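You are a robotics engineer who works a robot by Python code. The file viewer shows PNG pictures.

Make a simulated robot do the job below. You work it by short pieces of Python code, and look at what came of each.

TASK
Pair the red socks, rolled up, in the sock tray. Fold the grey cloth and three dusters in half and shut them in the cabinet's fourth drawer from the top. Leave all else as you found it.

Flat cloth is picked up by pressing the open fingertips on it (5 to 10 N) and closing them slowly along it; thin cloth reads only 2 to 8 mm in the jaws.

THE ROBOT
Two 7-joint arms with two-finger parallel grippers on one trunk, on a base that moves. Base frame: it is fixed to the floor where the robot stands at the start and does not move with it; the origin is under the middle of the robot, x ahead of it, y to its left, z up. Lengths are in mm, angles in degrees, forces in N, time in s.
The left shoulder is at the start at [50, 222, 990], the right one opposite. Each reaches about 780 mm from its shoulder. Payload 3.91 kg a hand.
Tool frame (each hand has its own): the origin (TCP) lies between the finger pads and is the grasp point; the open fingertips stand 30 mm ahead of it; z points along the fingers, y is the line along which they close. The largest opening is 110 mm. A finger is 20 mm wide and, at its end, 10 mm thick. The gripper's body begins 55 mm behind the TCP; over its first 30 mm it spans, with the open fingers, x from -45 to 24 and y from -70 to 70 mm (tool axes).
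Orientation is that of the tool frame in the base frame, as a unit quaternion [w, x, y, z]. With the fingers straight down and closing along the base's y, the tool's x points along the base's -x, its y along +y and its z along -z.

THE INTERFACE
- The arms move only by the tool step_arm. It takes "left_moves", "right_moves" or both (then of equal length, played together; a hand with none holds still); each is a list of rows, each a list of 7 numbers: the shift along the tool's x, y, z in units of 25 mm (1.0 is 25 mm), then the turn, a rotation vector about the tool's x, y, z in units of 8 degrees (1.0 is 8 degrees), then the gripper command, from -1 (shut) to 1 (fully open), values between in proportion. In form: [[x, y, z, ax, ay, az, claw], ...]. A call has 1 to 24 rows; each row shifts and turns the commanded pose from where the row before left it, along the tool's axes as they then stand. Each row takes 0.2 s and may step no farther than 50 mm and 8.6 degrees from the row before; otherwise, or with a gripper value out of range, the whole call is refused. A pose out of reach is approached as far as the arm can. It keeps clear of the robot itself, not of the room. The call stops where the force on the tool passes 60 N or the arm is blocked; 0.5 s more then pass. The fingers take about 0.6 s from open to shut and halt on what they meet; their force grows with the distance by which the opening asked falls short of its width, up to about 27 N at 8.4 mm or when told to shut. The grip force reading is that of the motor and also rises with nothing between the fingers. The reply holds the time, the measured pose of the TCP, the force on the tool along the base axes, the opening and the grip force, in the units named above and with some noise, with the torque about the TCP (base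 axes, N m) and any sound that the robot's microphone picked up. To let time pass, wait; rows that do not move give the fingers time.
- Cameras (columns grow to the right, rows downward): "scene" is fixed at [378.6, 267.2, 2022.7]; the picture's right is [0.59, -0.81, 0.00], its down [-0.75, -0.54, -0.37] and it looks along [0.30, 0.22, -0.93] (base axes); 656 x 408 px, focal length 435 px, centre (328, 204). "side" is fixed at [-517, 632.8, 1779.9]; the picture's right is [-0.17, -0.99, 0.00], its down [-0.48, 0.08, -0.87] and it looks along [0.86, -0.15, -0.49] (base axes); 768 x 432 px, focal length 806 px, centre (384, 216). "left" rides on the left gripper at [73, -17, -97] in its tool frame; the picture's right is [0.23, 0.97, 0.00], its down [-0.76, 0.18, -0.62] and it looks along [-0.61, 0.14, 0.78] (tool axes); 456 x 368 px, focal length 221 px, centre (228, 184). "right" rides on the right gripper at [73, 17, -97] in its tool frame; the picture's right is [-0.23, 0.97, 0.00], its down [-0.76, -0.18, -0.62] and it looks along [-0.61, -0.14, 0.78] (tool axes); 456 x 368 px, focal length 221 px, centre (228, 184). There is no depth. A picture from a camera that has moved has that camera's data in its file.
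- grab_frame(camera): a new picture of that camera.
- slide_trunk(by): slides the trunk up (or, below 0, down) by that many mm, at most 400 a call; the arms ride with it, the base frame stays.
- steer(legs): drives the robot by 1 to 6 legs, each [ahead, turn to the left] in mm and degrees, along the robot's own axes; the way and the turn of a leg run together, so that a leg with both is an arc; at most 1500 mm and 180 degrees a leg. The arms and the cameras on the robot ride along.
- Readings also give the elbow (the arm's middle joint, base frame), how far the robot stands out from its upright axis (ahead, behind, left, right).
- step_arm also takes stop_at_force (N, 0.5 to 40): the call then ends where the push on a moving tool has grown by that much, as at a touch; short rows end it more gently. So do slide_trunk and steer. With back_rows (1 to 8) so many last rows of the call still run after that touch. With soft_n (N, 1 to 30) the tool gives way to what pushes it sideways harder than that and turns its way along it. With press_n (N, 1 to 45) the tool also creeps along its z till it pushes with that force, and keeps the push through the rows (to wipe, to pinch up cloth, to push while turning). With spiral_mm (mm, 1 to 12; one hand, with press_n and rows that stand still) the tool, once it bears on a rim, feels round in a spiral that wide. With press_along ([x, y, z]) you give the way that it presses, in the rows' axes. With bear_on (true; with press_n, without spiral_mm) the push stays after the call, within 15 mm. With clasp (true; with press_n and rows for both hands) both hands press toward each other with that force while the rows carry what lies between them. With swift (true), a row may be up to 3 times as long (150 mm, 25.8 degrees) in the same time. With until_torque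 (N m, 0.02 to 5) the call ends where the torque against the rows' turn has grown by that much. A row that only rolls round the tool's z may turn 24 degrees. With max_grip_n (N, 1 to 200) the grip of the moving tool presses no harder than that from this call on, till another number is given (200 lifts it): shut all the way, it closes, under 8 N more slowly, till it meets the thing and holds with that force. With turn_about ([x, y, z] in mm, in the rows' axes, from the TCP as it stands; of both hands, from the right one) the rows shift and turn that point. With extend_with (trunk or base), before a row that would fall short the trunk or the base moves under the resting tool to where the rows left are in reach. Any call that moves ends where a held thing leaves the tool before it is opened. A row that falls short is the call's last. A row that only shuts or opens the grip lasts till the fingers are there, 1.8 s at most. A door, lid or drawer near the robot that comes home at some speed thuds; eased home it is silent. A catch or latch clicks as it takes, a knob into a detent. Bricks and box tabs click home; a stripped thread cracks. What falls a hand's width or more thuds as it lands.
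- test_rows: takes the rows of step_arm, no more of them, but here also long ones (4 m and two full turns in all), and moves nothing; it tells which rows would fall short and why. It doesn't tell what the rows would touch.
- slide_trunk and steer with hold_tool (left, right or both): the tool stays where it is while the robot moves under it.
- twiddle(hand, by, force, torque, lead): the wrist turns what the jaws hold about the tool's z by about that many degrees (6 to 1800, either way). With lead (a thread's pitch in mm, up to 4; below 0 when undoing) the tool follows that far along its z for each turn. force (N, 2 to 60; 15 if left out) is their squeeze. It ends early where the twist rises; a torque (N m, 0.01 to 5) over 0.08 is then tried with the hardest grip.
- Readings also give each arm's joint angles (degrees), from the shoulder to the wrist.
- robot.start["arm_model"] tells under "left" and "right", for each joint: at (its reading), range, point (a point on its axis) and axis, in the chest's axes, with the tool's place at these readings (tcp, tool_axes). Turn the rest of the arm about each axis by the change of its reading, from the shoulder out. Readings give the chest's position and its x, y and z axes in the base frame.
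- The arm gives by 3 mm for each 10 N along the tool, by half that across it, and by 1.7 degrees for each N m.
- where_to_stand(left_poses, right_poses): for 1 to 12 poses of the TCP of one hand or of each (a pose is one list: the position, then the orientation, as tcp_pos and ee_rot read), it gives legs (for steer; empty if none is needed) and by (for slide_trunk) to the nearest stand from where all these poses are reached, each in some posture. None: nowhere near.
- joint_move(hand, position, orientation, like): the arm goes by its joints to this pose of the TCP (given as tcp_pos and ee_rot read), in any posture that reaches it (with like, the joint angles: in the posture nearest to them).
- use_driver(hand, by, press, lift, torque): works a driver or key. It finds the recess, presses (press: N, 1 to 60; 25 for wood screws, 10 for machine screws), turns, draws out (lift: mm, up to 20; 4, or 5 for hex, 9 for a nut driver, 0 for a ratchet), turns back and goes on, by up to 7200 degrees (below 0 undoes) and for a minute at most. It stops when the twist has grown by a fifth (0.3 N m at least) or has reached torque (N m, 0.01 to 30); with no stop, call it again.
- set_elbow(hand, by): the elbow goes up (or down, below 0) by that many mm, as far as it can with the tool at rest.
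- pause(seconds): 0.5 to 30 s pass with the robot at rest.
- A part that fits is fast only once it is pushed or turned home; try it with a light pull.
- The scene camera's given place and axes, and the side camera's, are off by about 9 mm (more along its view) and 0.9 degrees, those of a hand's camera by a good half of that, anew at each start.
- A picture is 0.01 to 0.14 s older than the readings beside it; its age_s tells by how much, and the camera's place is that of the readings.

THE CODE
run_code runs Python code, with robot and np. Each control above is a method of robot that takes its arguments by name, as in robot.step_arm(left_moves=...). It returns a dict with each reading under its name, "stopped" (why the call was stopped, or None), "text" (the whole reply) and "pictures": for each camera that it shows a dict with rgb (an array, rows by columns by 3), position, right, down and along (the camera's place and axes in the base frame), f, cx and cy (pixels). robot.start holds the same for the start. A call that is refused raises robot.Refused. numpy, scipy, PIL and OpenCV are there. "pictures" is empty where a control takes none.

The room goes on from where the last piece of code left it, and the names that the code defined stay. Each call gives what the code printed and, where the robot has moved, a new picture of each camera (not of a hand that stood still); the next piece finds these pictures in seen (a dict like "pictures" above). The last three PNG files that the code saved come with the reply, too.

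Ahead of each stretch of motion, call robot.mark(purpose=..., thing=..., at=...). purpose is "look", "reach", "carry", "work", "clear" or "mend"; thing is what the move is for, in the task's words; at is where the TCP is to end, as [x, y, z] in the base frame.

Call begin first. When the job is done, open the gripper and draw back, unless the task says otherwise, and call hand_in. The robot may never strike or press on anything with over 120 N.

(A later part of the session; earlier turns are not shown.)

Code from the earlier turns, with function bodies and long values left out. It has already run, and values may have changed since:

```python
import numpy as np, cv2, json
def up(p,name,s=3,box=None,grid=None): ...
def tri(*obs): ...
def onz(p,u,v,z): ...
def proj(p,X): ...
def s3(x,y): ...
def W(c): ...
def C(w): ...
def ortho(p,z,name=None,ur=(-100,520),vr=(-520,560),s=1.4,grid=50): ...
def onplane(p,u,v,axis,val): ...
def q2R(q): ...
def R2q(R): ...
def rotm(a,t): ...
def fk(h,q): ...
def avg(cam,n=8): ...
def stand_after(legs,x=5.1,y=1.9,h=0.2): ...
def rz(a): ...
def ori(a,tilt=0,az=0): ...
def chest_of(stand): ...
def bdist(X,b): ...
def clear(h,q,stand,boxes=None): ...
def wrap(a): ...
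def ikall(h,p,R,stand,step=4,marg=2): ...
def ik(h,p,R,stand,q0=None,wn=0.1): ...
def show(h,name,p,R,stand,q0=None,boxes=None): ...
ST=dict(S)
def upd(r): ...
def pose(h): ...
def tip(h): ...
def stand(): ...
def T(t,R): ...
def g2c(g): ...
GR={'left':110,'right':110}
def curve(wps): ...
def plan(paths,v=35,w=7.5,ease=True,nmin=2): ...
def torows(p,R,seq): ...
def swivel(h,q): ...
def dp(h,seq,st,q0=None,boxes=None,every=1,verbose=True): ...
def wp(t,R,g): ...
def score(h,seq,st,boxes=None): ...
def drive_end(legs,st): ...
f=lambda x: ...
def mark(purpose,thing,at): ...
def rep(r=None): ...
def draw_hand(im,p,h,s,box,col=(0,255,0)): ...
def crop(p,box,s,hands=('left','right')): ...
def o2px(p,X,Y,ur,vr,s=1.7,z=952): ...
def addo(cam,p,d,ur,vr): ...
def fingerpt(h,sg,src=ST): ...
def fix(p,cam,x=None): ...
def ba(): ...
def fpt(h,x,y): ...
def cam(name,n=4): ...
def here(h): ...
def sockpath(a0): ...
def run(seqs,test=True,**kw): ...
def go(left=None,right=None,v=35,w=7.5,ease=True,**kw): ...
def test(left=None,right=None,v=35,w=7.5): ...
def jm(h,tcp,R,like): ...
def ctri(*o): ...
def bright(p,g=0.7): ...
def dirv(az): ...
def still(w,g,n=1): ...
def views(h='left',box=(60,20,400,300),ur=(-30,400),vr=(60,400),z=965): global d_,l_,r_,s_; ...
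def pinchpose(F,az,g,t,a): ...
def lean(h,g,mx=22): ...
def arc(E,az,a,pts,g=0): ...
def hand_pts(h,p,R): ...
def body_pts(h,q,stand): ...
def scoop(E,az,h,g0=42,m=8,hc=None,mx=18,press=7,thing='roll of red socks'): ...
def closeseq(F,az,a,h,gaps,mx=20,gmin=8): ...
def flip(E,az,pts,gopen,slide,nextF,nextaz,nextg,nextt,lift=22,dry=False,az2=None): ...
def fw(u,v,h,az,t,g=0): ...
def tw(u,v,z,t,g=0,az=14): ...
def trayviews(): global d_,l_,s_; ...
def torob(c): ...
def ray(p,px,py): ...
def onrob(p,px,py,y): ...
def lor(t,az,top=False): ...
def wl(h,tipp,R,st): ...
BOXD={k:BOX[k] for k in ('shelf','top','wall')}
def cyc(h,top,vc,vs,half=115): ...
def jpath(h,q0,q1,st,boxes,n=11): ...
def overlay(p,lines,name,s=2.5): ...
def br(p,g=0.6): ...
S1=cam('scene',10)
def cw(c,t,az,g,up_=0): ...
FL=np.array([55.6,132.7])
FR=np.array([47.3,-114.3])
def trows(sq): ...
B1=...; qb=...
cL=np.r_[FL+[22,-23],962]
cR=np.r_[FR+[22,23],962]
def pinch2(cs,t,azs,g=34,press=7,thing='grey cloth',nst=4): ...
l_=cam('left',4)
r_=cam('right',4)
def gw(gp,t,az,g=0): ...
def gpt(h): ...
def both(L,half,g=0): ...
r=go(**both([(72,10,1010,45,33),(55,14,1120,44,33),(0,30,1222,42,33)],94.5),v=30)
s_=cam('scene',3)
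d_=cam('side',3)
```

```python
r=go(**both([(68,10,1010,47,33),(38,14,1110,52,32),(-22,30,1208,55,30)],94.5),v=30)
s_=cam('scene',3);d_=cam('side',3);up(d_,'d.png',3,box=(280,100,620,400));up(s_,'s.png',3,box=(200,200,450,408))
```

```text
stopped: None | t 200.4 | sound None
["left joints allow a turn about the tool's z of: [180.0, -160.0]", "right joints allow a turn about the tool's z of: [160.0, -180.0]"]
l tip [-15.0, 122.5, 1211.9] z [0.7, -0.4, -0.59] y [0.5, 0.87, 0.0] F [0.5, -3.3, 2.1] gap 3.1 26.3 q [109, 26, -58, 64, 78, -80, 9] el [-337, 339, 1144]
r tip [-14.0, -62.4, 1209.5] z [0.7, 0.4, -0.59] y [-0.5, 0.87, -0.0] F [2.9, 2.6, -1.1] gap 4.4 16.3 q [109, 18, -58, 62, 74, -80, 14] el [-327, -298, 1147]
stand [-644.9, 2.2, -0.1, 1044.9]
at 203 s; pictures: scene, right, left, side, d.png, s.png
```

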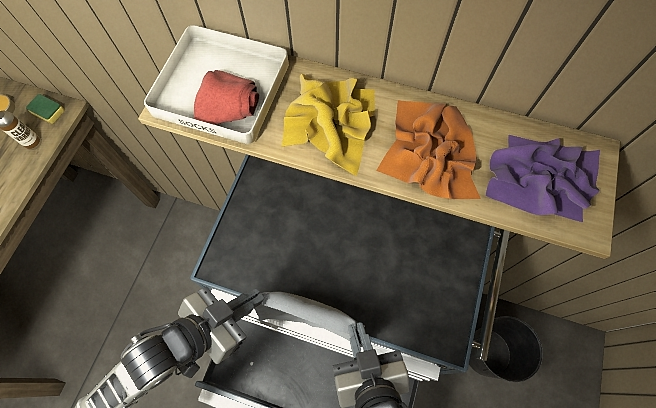

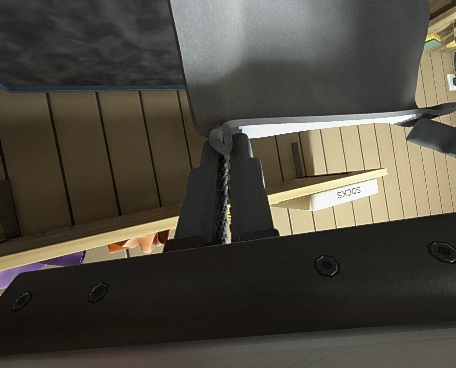

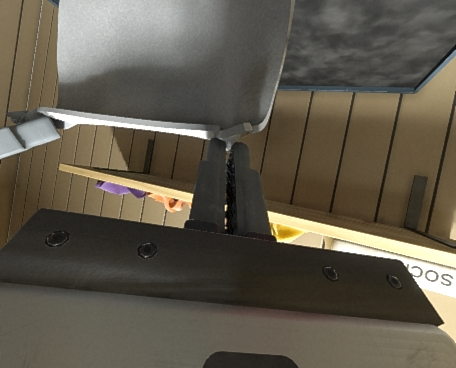

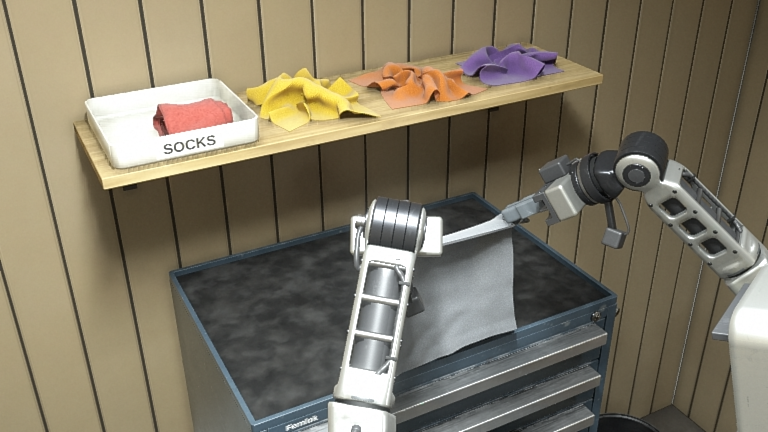

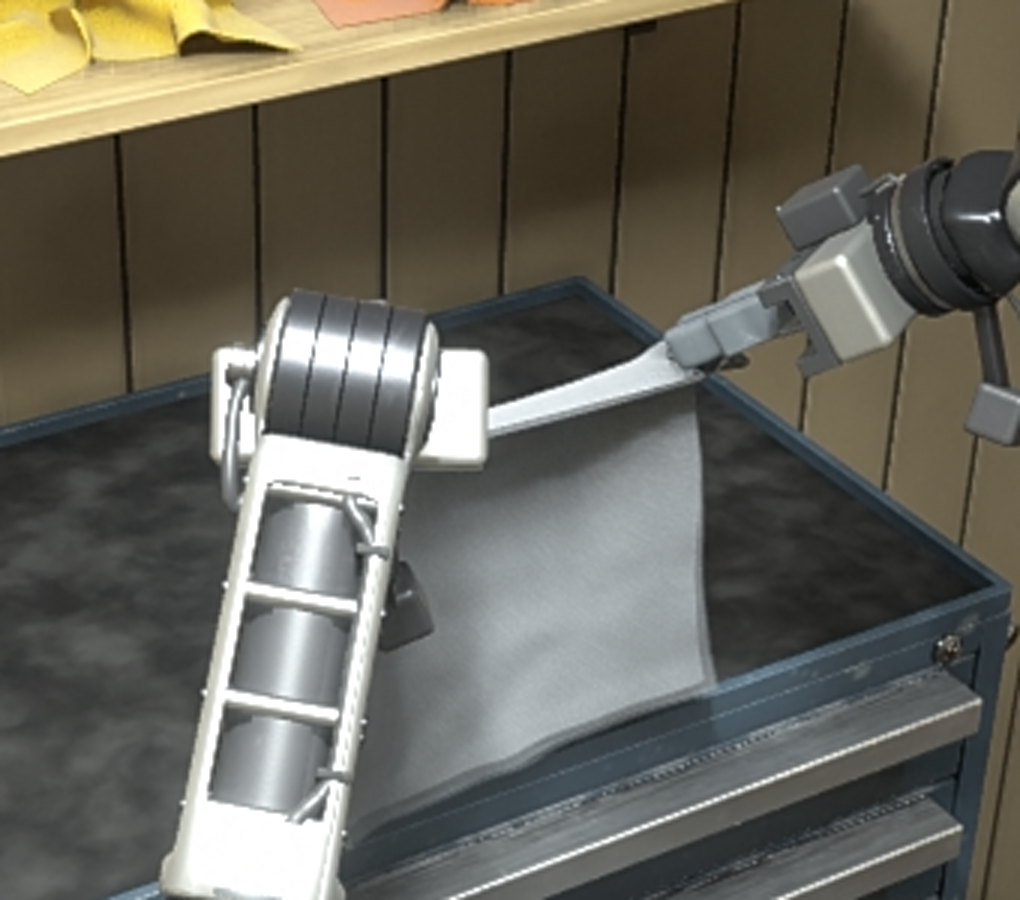

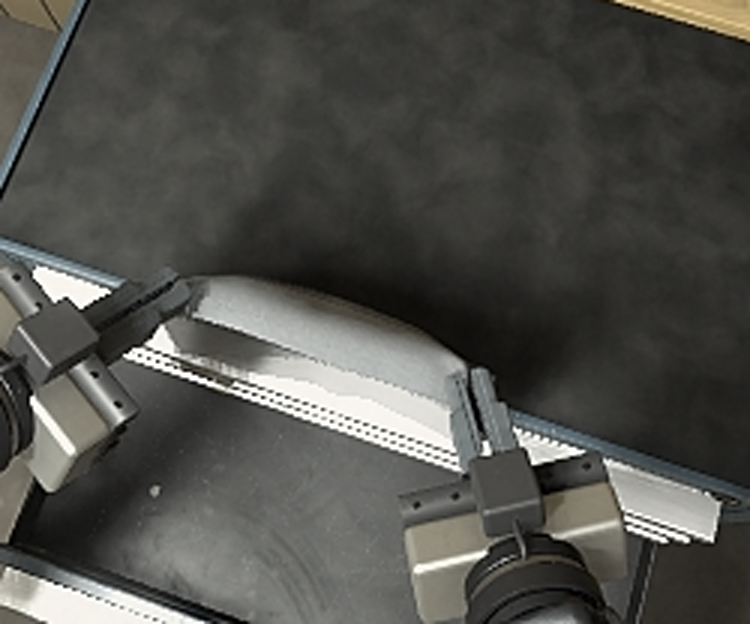

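```python
print(onplane(d_,518.3,330.7,1,-93).round(),onplane(d_,518.3,330.7,0,-12).round(),gpt('right'))
P_=both([(-105,80,1170,46,30),(-175,140,1020,33,30),(-194,155,900,26,30),(-196,155,815,24,30)],92.5)
sq=plan({h:[here(h)]+P_[h] for h in P_},v=30)
F_=both([(-176,155,780,25,30),(-76,155,678,36,28),(-140,155,612,20,30),(-168,155,582,8,33)],92.5)
sf=plan({h:[P_[h][-1]]+F_[h] for h in P_},v=30)
for h in sq: dp(h,sq[h]+sf[h],stand(),np.array(ST[h+'_joint angles']),BOXD,every=4)
trows({h:sq[h]+sf[h] for h in sq})
```

```text
[-25. -93. 994.] [ -12. -104.  981.] [ -18.1145738   -64.71392044 1203.07263444]
0 [-51, 142, 1227] [107, 27, -55, 68, 77, -84, 11] sw 60 {}
4 [-134, 192, 1180] [103, 43, -53, 90, 86, -94, 19] sw 61 {}
8 [-175, 230, 1082] [88, 54, -47, 107, 87, -97, 20] sw 61 {}
12 [-196, 248, 973] [64, 59, -38, 117, 81, -96, 19] sw 62 {}
16 [-200, 250, 859] [42, 58, -34, 119, 68, -88, 15] sw 63 {}
20 [-157, 251, 785] [38, 53, -40, 107, 60, -75, 9] sw 65 {}
24 [-87, 253, 699] [39, 45, -49, 85, 57, -51, 0] sw 67 {'top': 48, 'handles': 19}
28 [-160, 246, 620] [36, 39, -52, 81, 51, -71, -1] sw 64 {'dfront': 16, 'dL': 29}
29 [-165, 245, 613] [36, 37, -52, 79, 51, -74, -2] sw 63 {'dfront': 11, 'dL': 24}
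max joint step 7.0 min clear {'shelf': (255, 0), 'top': (48, 24), 'wall': (500, 0), 'handles': (19, 24), 'blue': (710, 29), 'dfront': (11, 29), 'dL': (24, 29), 'dR': (453, 29), 'dfloor': (92, 29)}
0 [-50, -66, 1225] [110, 20, -61, 65, 77, -80, 17] sw 69 {}
4 [-134, -7, 1180] [108, 17, -61, 83, 77, -92, 36] sw 74 {}
8 [-175, 34, 1083] [97, 12, -60, 95, 71, -98, 47] sw 72 {}
12 [-196, 57, 973] [83, 9, -64, 100, 63, -99, 51] sw 68 {}
16 [-200, 60, 859] [69, 9, -70, 100, 52, -94, 50] sw 63 {}
20 [-157, 59, 785] [61, 9, -72, 90, 42, -81, 43] sw 61 {}
24 [-87, 57, 699] [54, 6, -73, 69, 32, -58, 36] sw 59 {'top': 48, 'handles': 16}
28 [-160, 64, 620] [50, -4, -72, 55, 42, -72, 24] sw 53 {'dfront': 16}
29 [-165, 65, 613] [50, -6, -71, 51, 43, -73, 22] sw 52 {'dfront': 11}
max joint step 7.0 min clear {'shelf': (254, 0), 'top': (48, 24), 'wall': (499, 0), 'handles': (16, 24), 'blue': (247, 20), 'dfront': (11, 29), 'dL': (170, 29), 'dR': (211, 25), 'dfloor': (92, 29)}
30 rows: every row is in reach
at 205 s; pictures: scene, side
```

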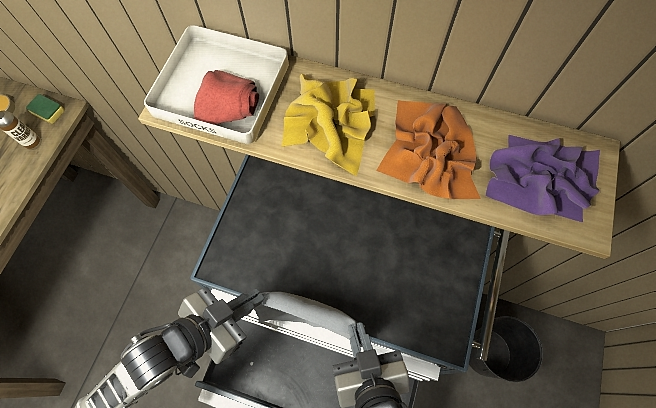

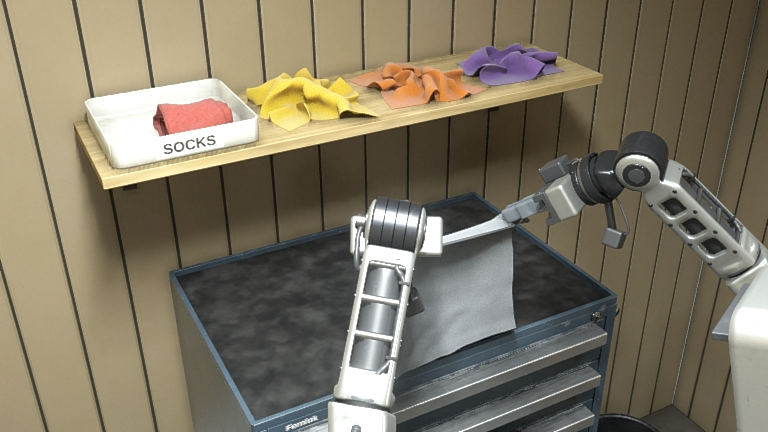

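```python
P_=both([(-105,85,1170,46,30),(-168,142,1020,33,30),(-186,155,900,26,30),(-194,155,812,24,30)],92.5)
r=go(**P_,v=28)
def look(z=575,ur=(-260,0),vr=(-310,330),n=3,sc=1.9):
    global s_,l_,r_
    s_=cam('scene',n);l_=cam('left',n);r_=cam('right',n)
    ortho(br(s_,.8),z,'o.png',ur,vr,sc,grid=20);up(l_,'l.png',2.5,box=(0,0,456,260),grid=20);up(r_,'r.png',2.5,box=(0,0,456,260),grid=20)
look()
```

```text
stopped: None | t 209.4 | sound None
["left joints allow a turn about the tool's z of: [190.0, -150.0]", "right joints allow a turn about the tool's z of: [160.0, -240.0]"]
l tip [-185.8, 243.3, 813.9] z [0.36, -0.21, -0.91] y [0.5, 0.87, -0.0] F [-1.6, -1.0, 2.4] gap 3.1 26.9 q [69, 68, -72, 118, 74, -69, 20] el [-470, 492, 1004]
r tip [-185.4, 66.2, 813.9] z [0.36, 0.2, -0.91] y [-0.5, 0.87, -0.0] F [2.3, 1.0, 1.2] gap 4.4 16.2 q [80, 12, -85, 99, 60, -81, 57] el [-305, -264, 995]
stand [-645.0, 2.2, -0.1, 1044.8]
Traceback (most recent call last):
  File "code100", line 7, in <module>
    look()
    ~~~~^^
  File "code100", line 6, in look
    ortho(br(s_,.8),z,'o.png',ur,vr,sc,grid=20);up(l_,'l.png',2.5,box=(0,0,456,260),grid=20);up(r_,'r.png',2.5,box=(0,0,456,260),grid=20)
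                                                ~~^^^^^^^^^^^^^^^^^^^^^^^^^^^^^^^^^^^^^^^^^^
  File "code1", line 20, in up
    for gx in range((x0//grid+1)*grid,x0+W//s,grid):
              ~~~~~^^^^^^^^^^^^^^^^^^^^^^^^^^^^^^^^
TypeError: 'float' object cannot be interpreted as an integer
at 210 s; pictures: scene, right, left, side, o.png
```

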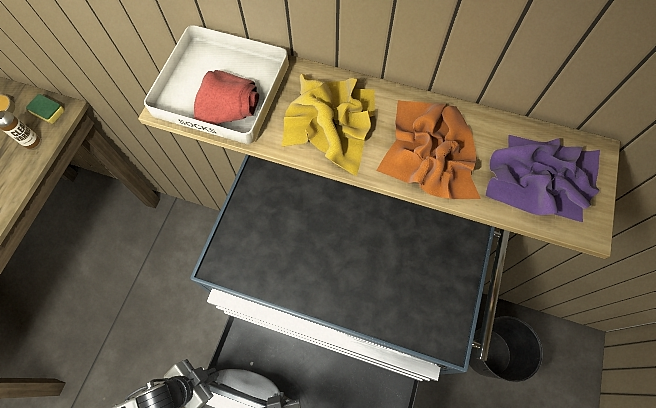

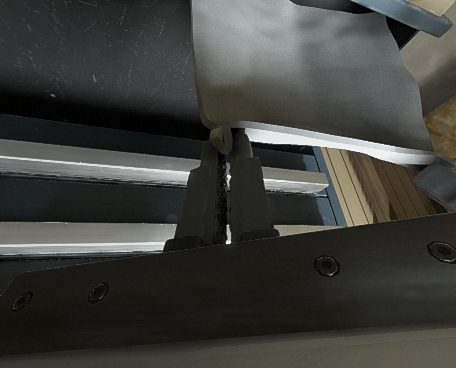

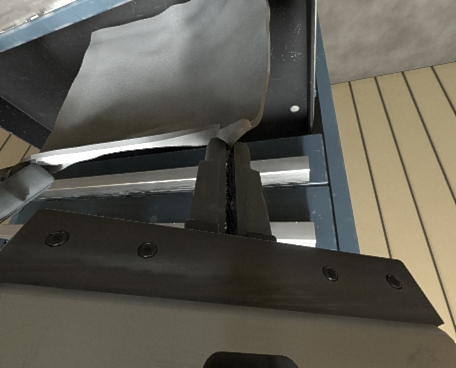

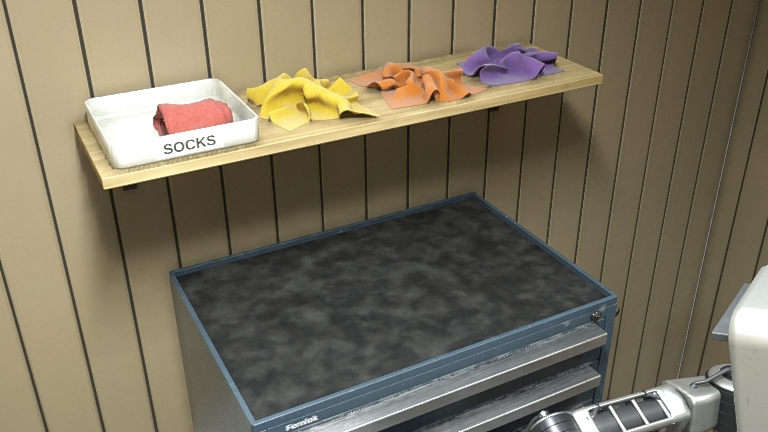

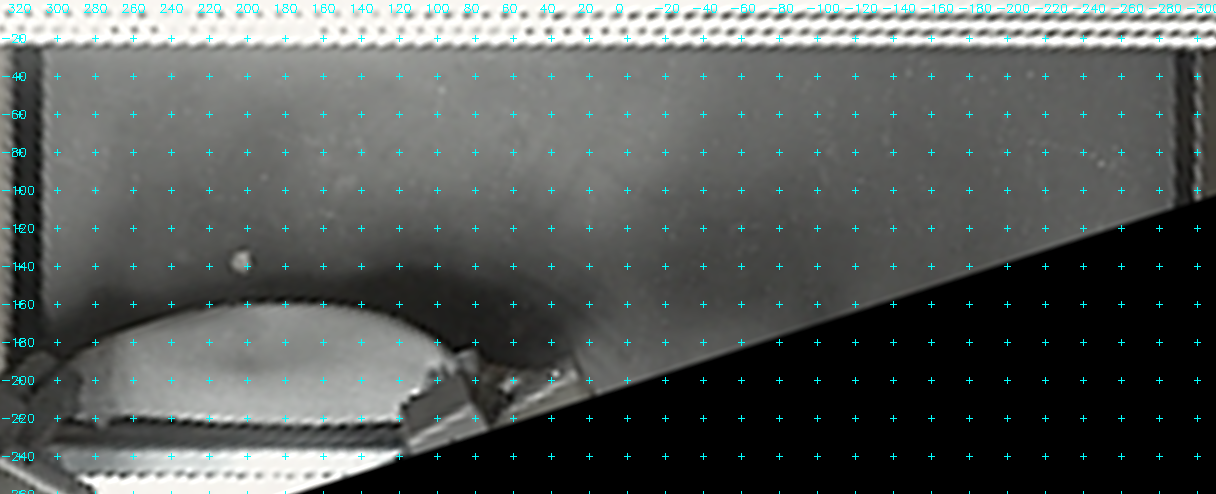

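```python
def look(z=575,ur=(-260,0),vr=(-310,330),n=3,sc=1.9):
    global s_,l_,r_
    s_=cam('scene',n);l_=cam('left',n);r_=cam('right',n)
    ortho(br(s_,.8),z,'o.png',ur,vr,sc,grid=20);up(br(l_,.8),'l.png',3,box=(0,0,456,240),grid=20);up(br(r_,.8),'r.png',3,box=(0,0,456,240),grid=20)
look()
for z in (560,570,580): print(z,C(onz(l_,294.3,108.7,z)).round(1))
print('earlier: 560 (25,286) 570 (21,288) 580 (17,290)')
print(gpt('left'),gpt('right'))
print([onplane(l_,93,31,1,v).round().tolist() for v in (32,40,50)],[onplane(r_,381,13,1,v).round().tolist() for v in (277,270,260)])
```

```text
560 [ 31.2 284.7 560. ]
570 [ 21.5 284.8 570. ]
580 [ 11.8 284.9 580. ]
earlier: 560 (25,286) 570 (21,288) 580 (17,290)
[-192.12844492  246.94781253  810.58349792] [-191.69480119   62.59655654  810.57088816]
[[-200.0, 32.0, 592.0], [-203.0, 40.0, 602.0], [-207.0, 50.0, 614.0]] [[-216.0, 277.0, 596.0], [-218.0, 270.0, 604.0], [-221.0, 260.0, 616.0]]
at 210 s; pictures: o.png, l.png, r.png
```

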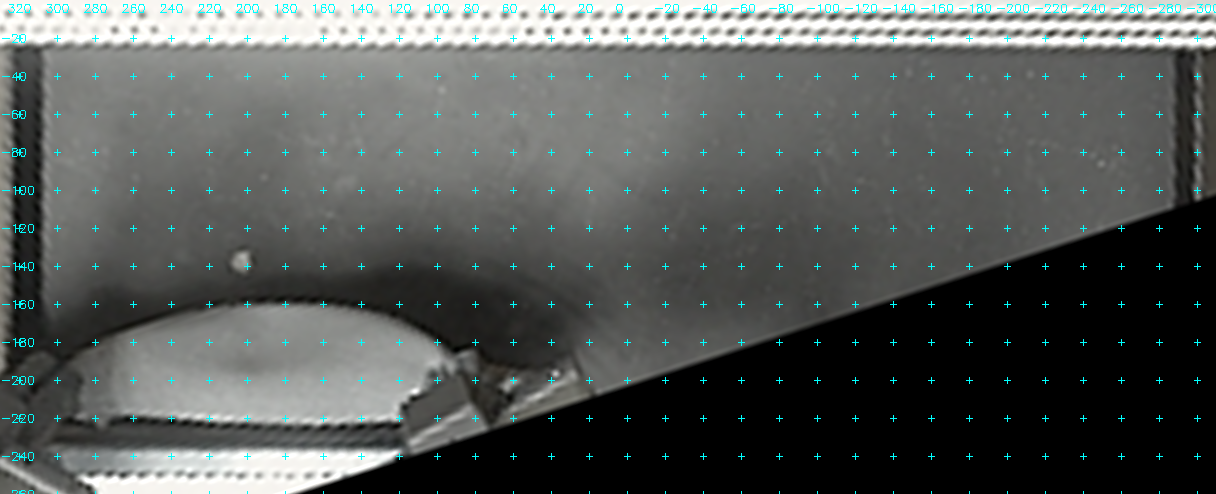

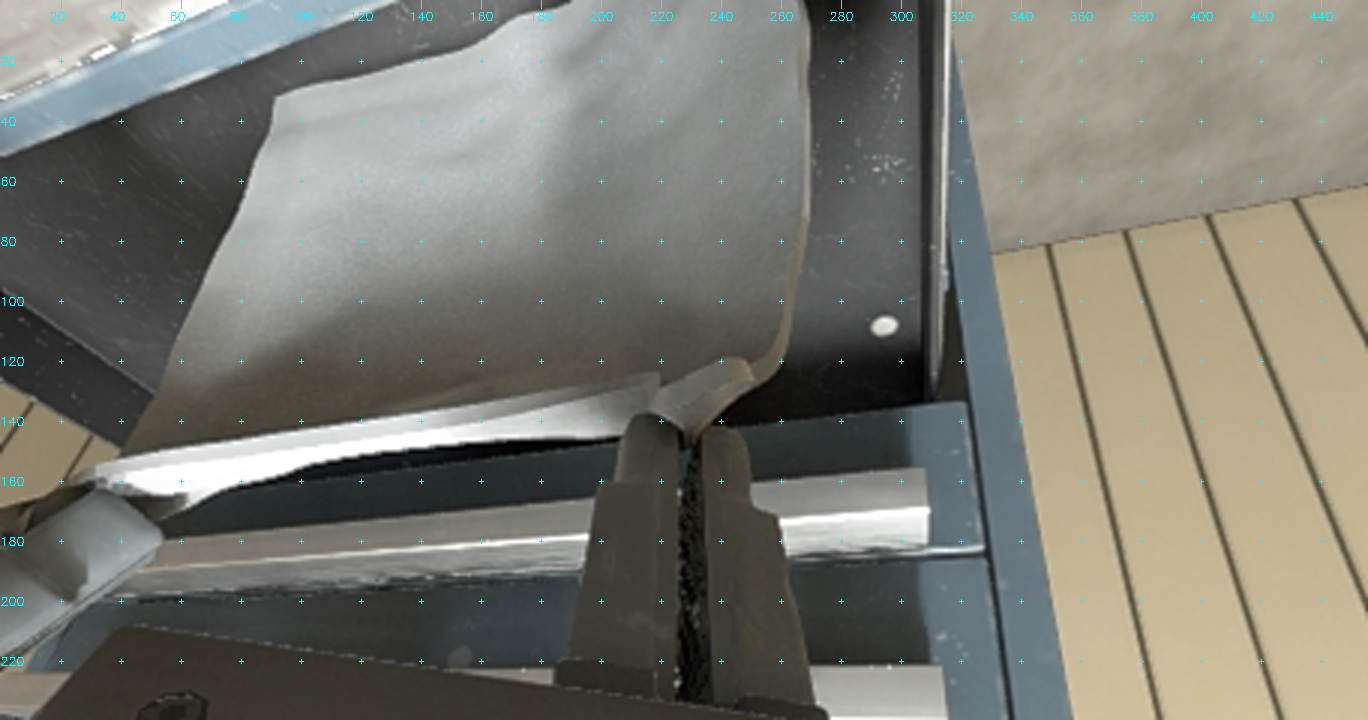

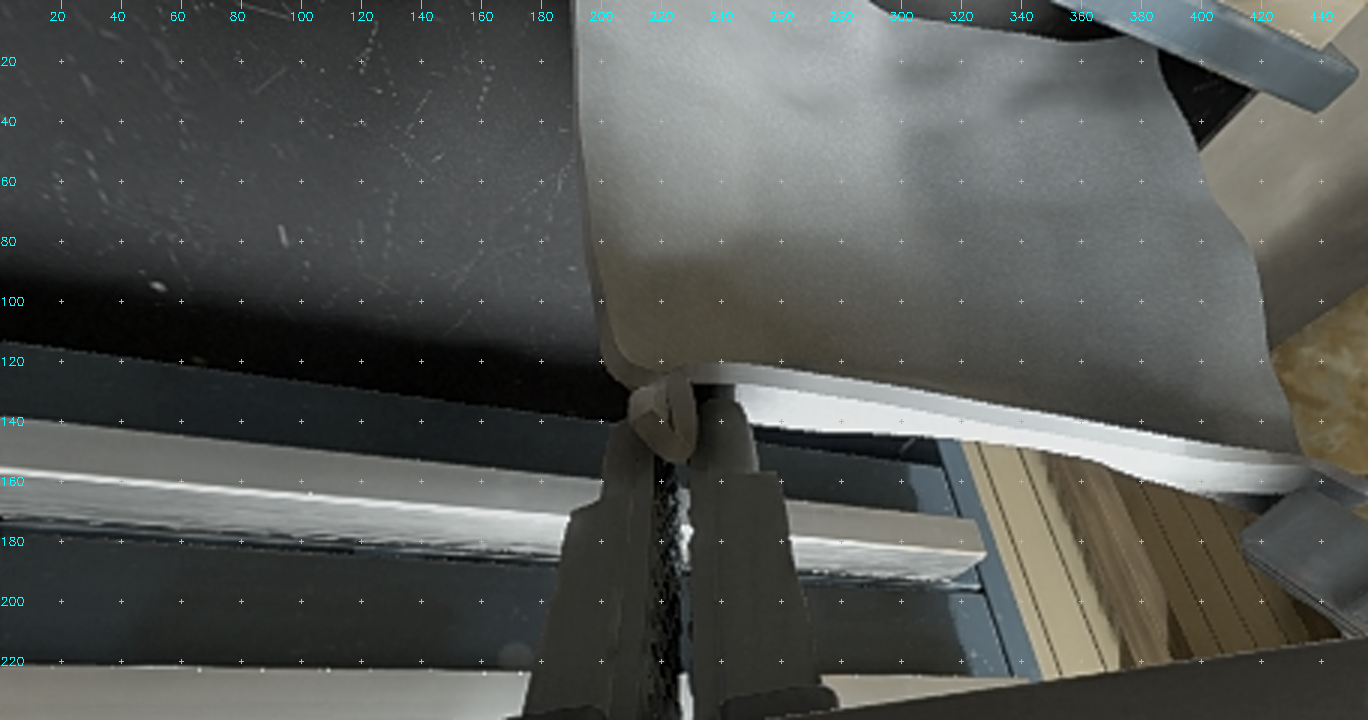

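```python
mark('work','grey cloth',(-168,155,610))
r=go(**both([(-176,155,780,25,30),(-74,155,677,38,28)],92.5),v=22)
look()
```

```text
stopped: None | t 212.2 | sound None
["left joints allow a turn about the tool's z of: [230.0, -230.0]", "right joints allow a turn about the tool's z of: [170.0, -260.0]"]
l tip [-69.0, 245.7, 681.3] z [0.54, -0.28, -0.79] y [0.47, 0.88, 0.01] F [-1.1, -1.1, 2.5] gap 3.1 26.5 q [56, 52, -77, 86, 63, -37, 10] el [-428, 447, 938]
r tip [-68.6, 65.6, 681.6] z [0.54, 0.29, -0.79] y [-0.47, 0.88, -0.0] F [2.6, 0.6, 3.2] gap 4.1 27.4 q [67, 8, -93, 70, 40, -49, 51] el [-323, -243, 927]
stand [-645.0, 2.2, -0.1, 1045.4]
at 212 s; pictures: scene, right, left, side, o.png, l.png, r.png
```

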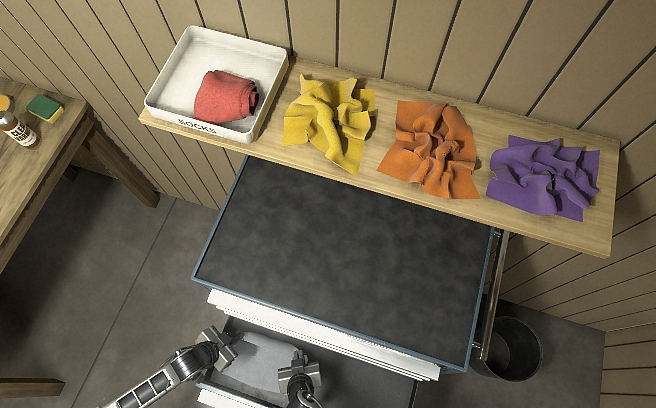

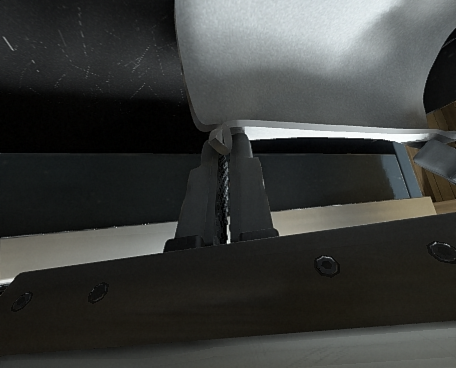

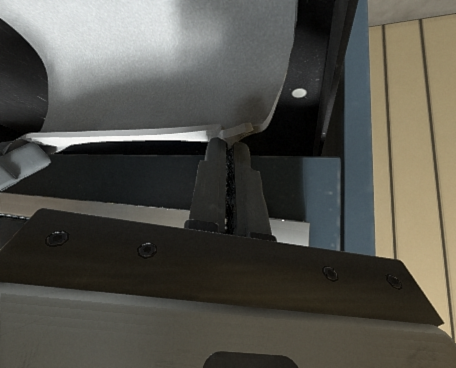

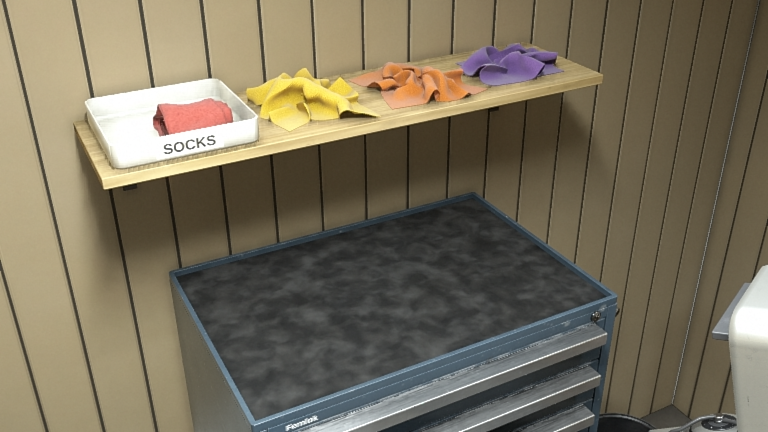

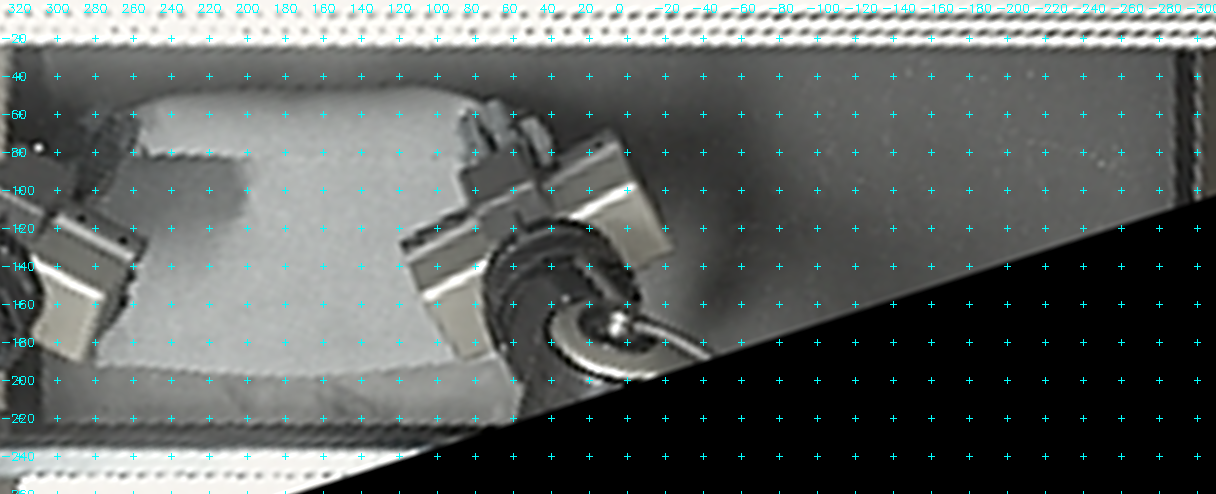

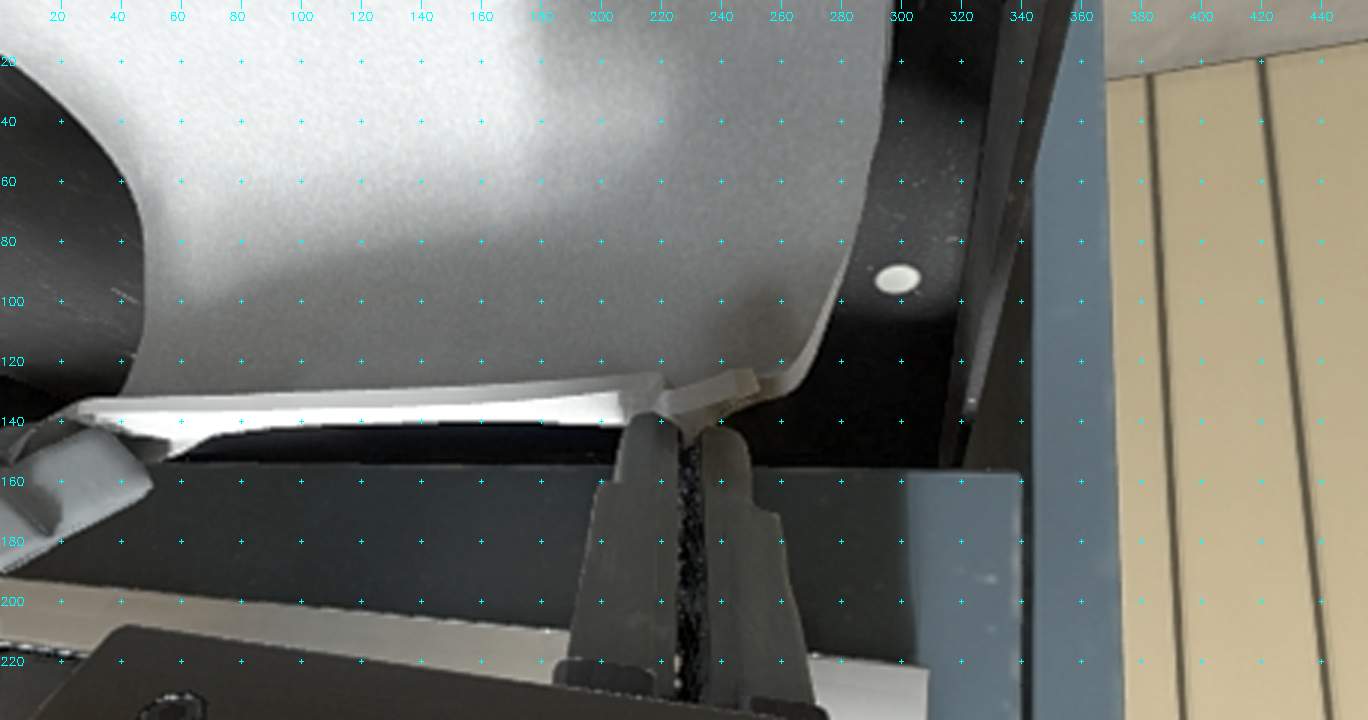

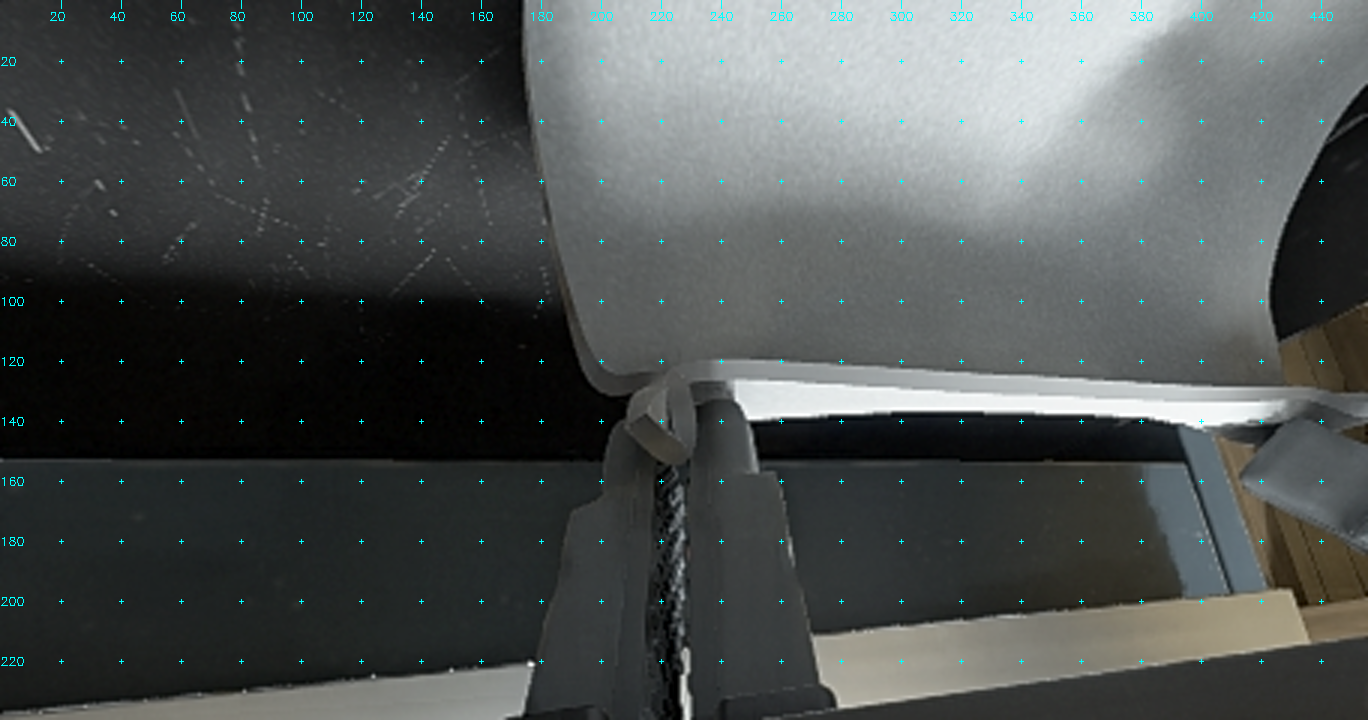

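```python
r=go(**both([(-108,155,650,30,30),(-146,155,614,18,32),(-167,155,587,9,33)],93),v=18)
look()
```

```text
stopped: None | t 214.3 | sound None
["left joints allow a turn about the tool's z of: [180.0, -170.0]", "right joints allow a turn about the tool's z of: [150.0, -200.0]"]
l tip [-160.2, 243.4, 588.7] z [0.13, -0.09, -0.99] y [0.55, 0.84, -0.01] F [-0.8, -2.3, 2.7] gap 3.1 26.9 q [56, 44, -84, 80, 67, -59, 7] el [-405, 416, 919]
r tip [-160.3, 66.1, 588.3] z [0.13, 0.09, -0.99] y [-0.54, 0.84, 0.0] F [-0.4, 2.6, 0.4] gap 4.1 27.0 q [61, -4, -94, 53, 63, -64, 30] el [-337, -182, 902]
stand [-645.0, 2.2, -0.1, 1045.5]
at 214 s; pictures: scene, right, left, side, o.png, l.png, r.png
```

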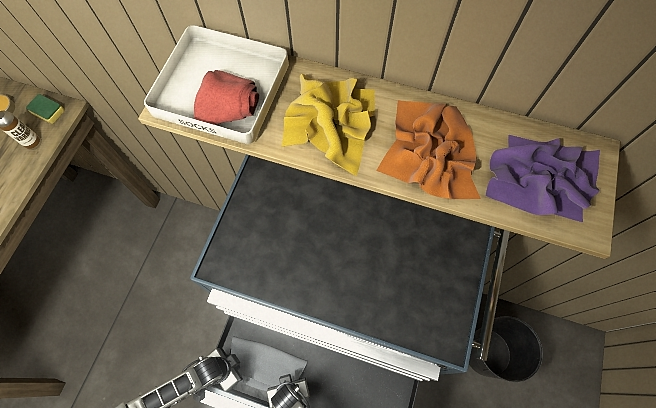

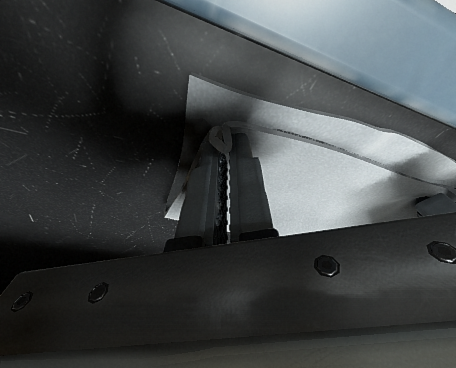

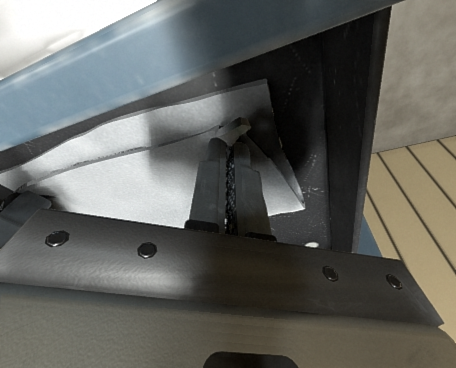

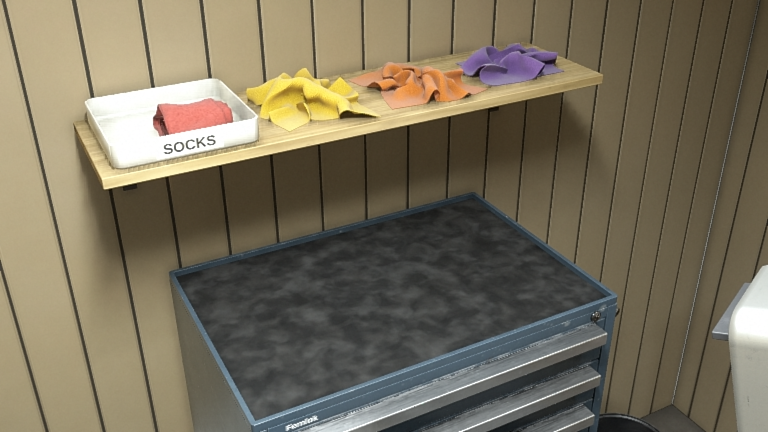

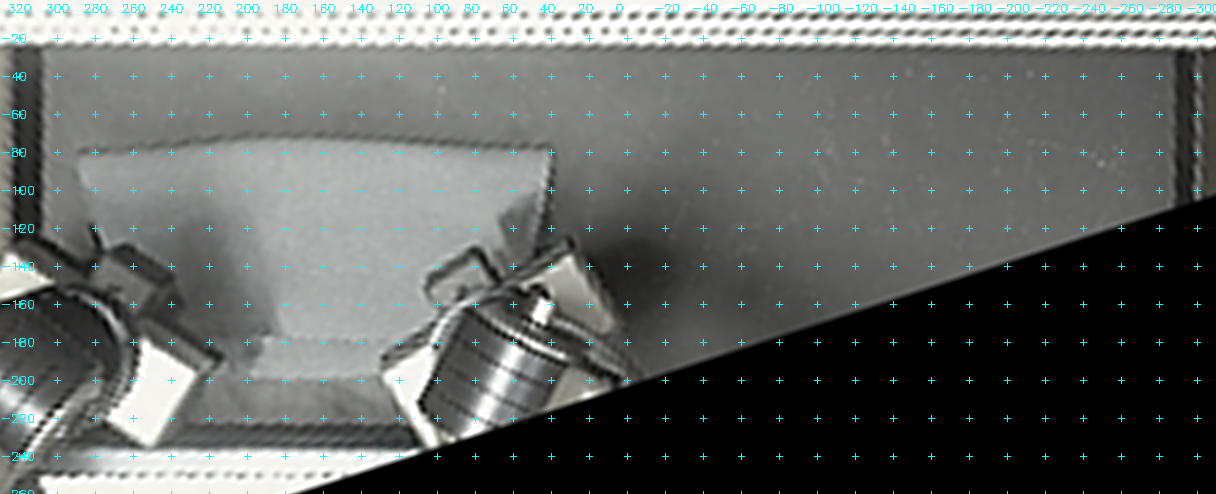

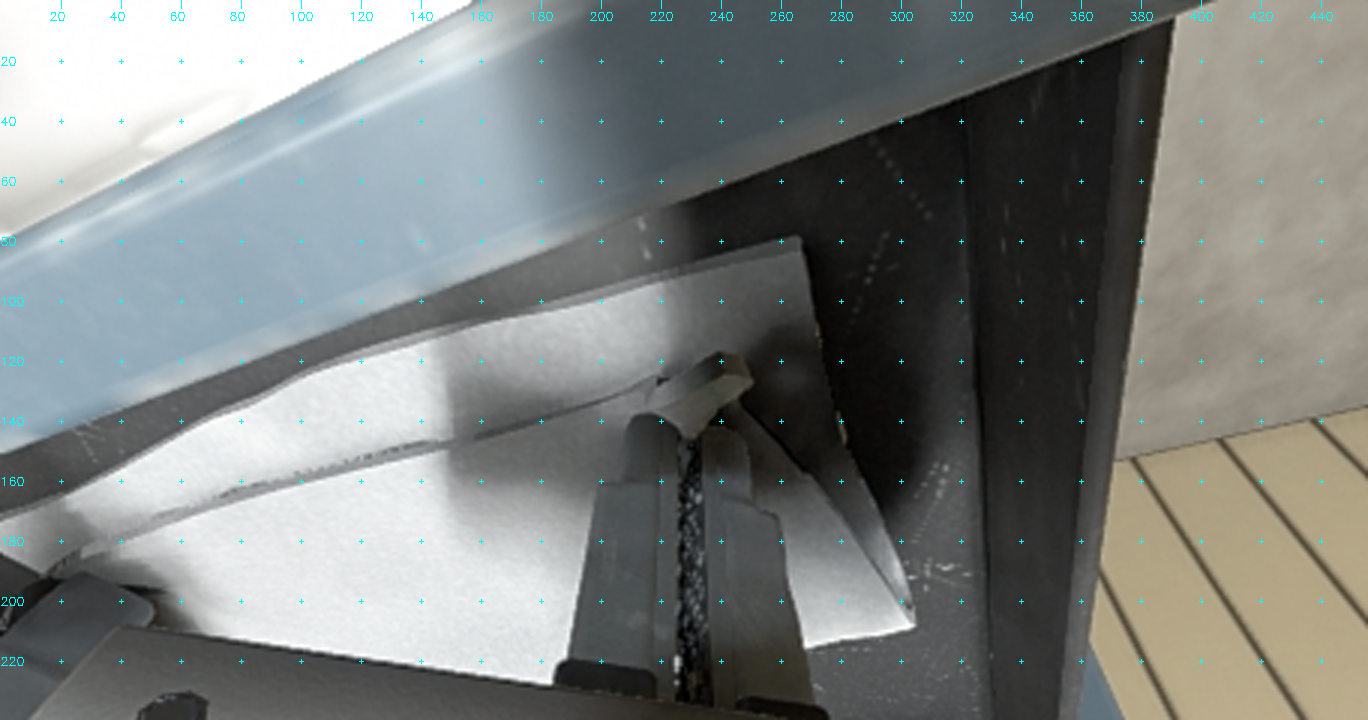

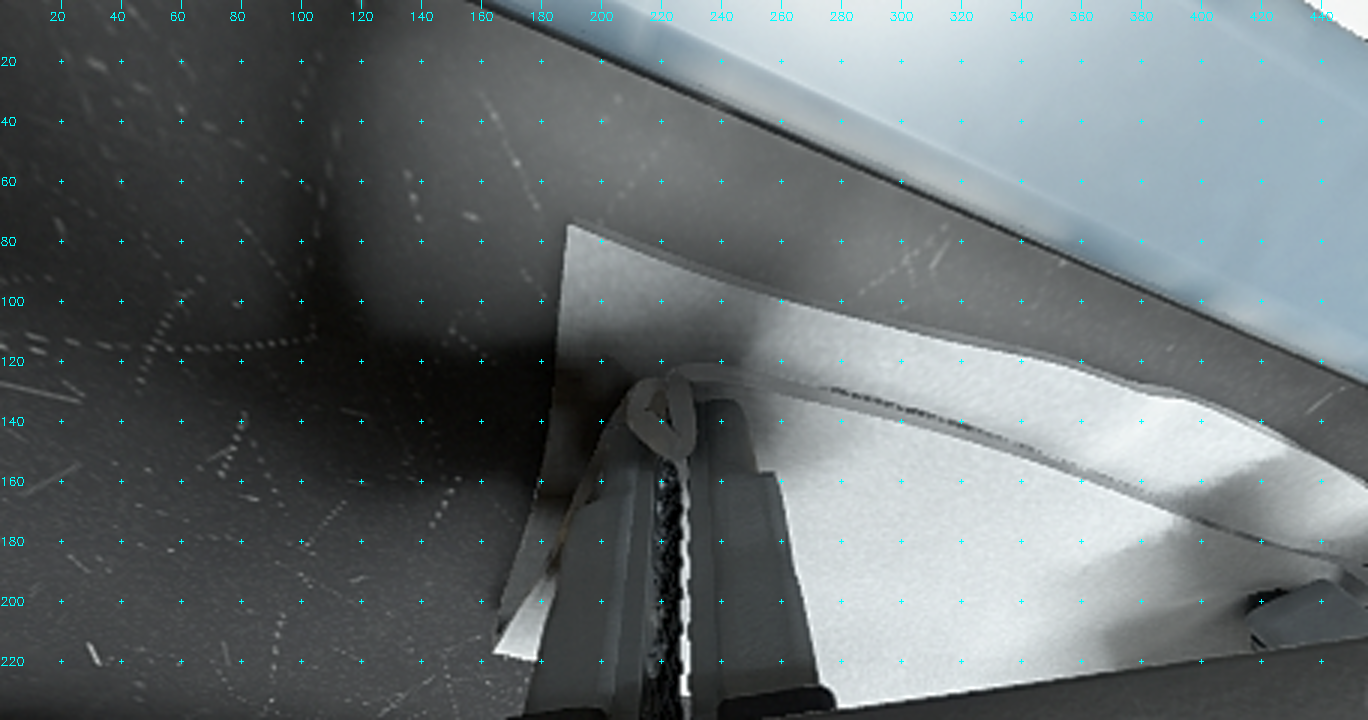

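```python
print(C(onz(l_,266,79,572)).round(),C(onz(r_,189,75,572)).round(),gpt('left').round(),gpt('right').round())
r=go(**both([(-174,156,584,6,33)],93),v=10)
mark('clear','grey cloth',(-150,155,700))
sq={h:still(here(h),30,1) for h in('left','right')}
r=run(sq)
look()
```

```text
[-192.  277.  572.] [-189.   34.  572.] [-167.  248.  587.] [-167.   62.  587.]
stopped: None | t 215.8 | sound None
["left joints allow a turn about the tool's z of: [180.0, -170.0]", "right joints allow a turn about the tool's z of: [150.0, -200.0]"]
l tip [-167.4, 245.1, 584.5] z [0.09, -0.05, -0.99] y [0.54, 0.84, 0.01] F [-1.0, -1.0, 2.3] gap 3.1 26.4 q [56, 43, -85, 80, 67, -62, 8] el [-402, 413, 918]
r tip [-167.2, 67.7, 585.1] z [0.09, 0.06, -0.99] y [-0.54, 0.84, -0.0] F [1.2, 2.2, 0.6] gap 4.1 27.1 q [61, -6, -94, 50, 64, -66, 28] el [-338, -170, 902]
stand [-645.0, 2.2, -0.1, 1045.4]
stopped: None | t 216.6 | sound None
["left joints allow a turn about the tool's z of: [180.0, -170.0]", "right joints allow a turn about the tool's z of: [150.0, -200.0]"]
l tip [-167.4, 245.3, 584.5] z [0.09, -0.06, -0.99] y [0.54, 0.84, -0.0] F [-1.4, -0.6, 1.9] gap 30.3 0.2 q [56, 43, -85, 79, 67, -62, 7] el [-401, 412, 918]
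r tip [-167.2, 67.5, 585.0] z [0.09, 0.06, -0.99] y [-0.54, 0.84, -0.0] F [1.0, 1.4, -0.1] gap 30.3 0.0 q [61, -6, -94, 50, 64, -66, 28] el [-338, -171, 902]
stand [-645.0, 2.2, -0.1, 1045.4]
at 217 s; pictures: scene, right, left, side, o.png, l.png, r.png
```

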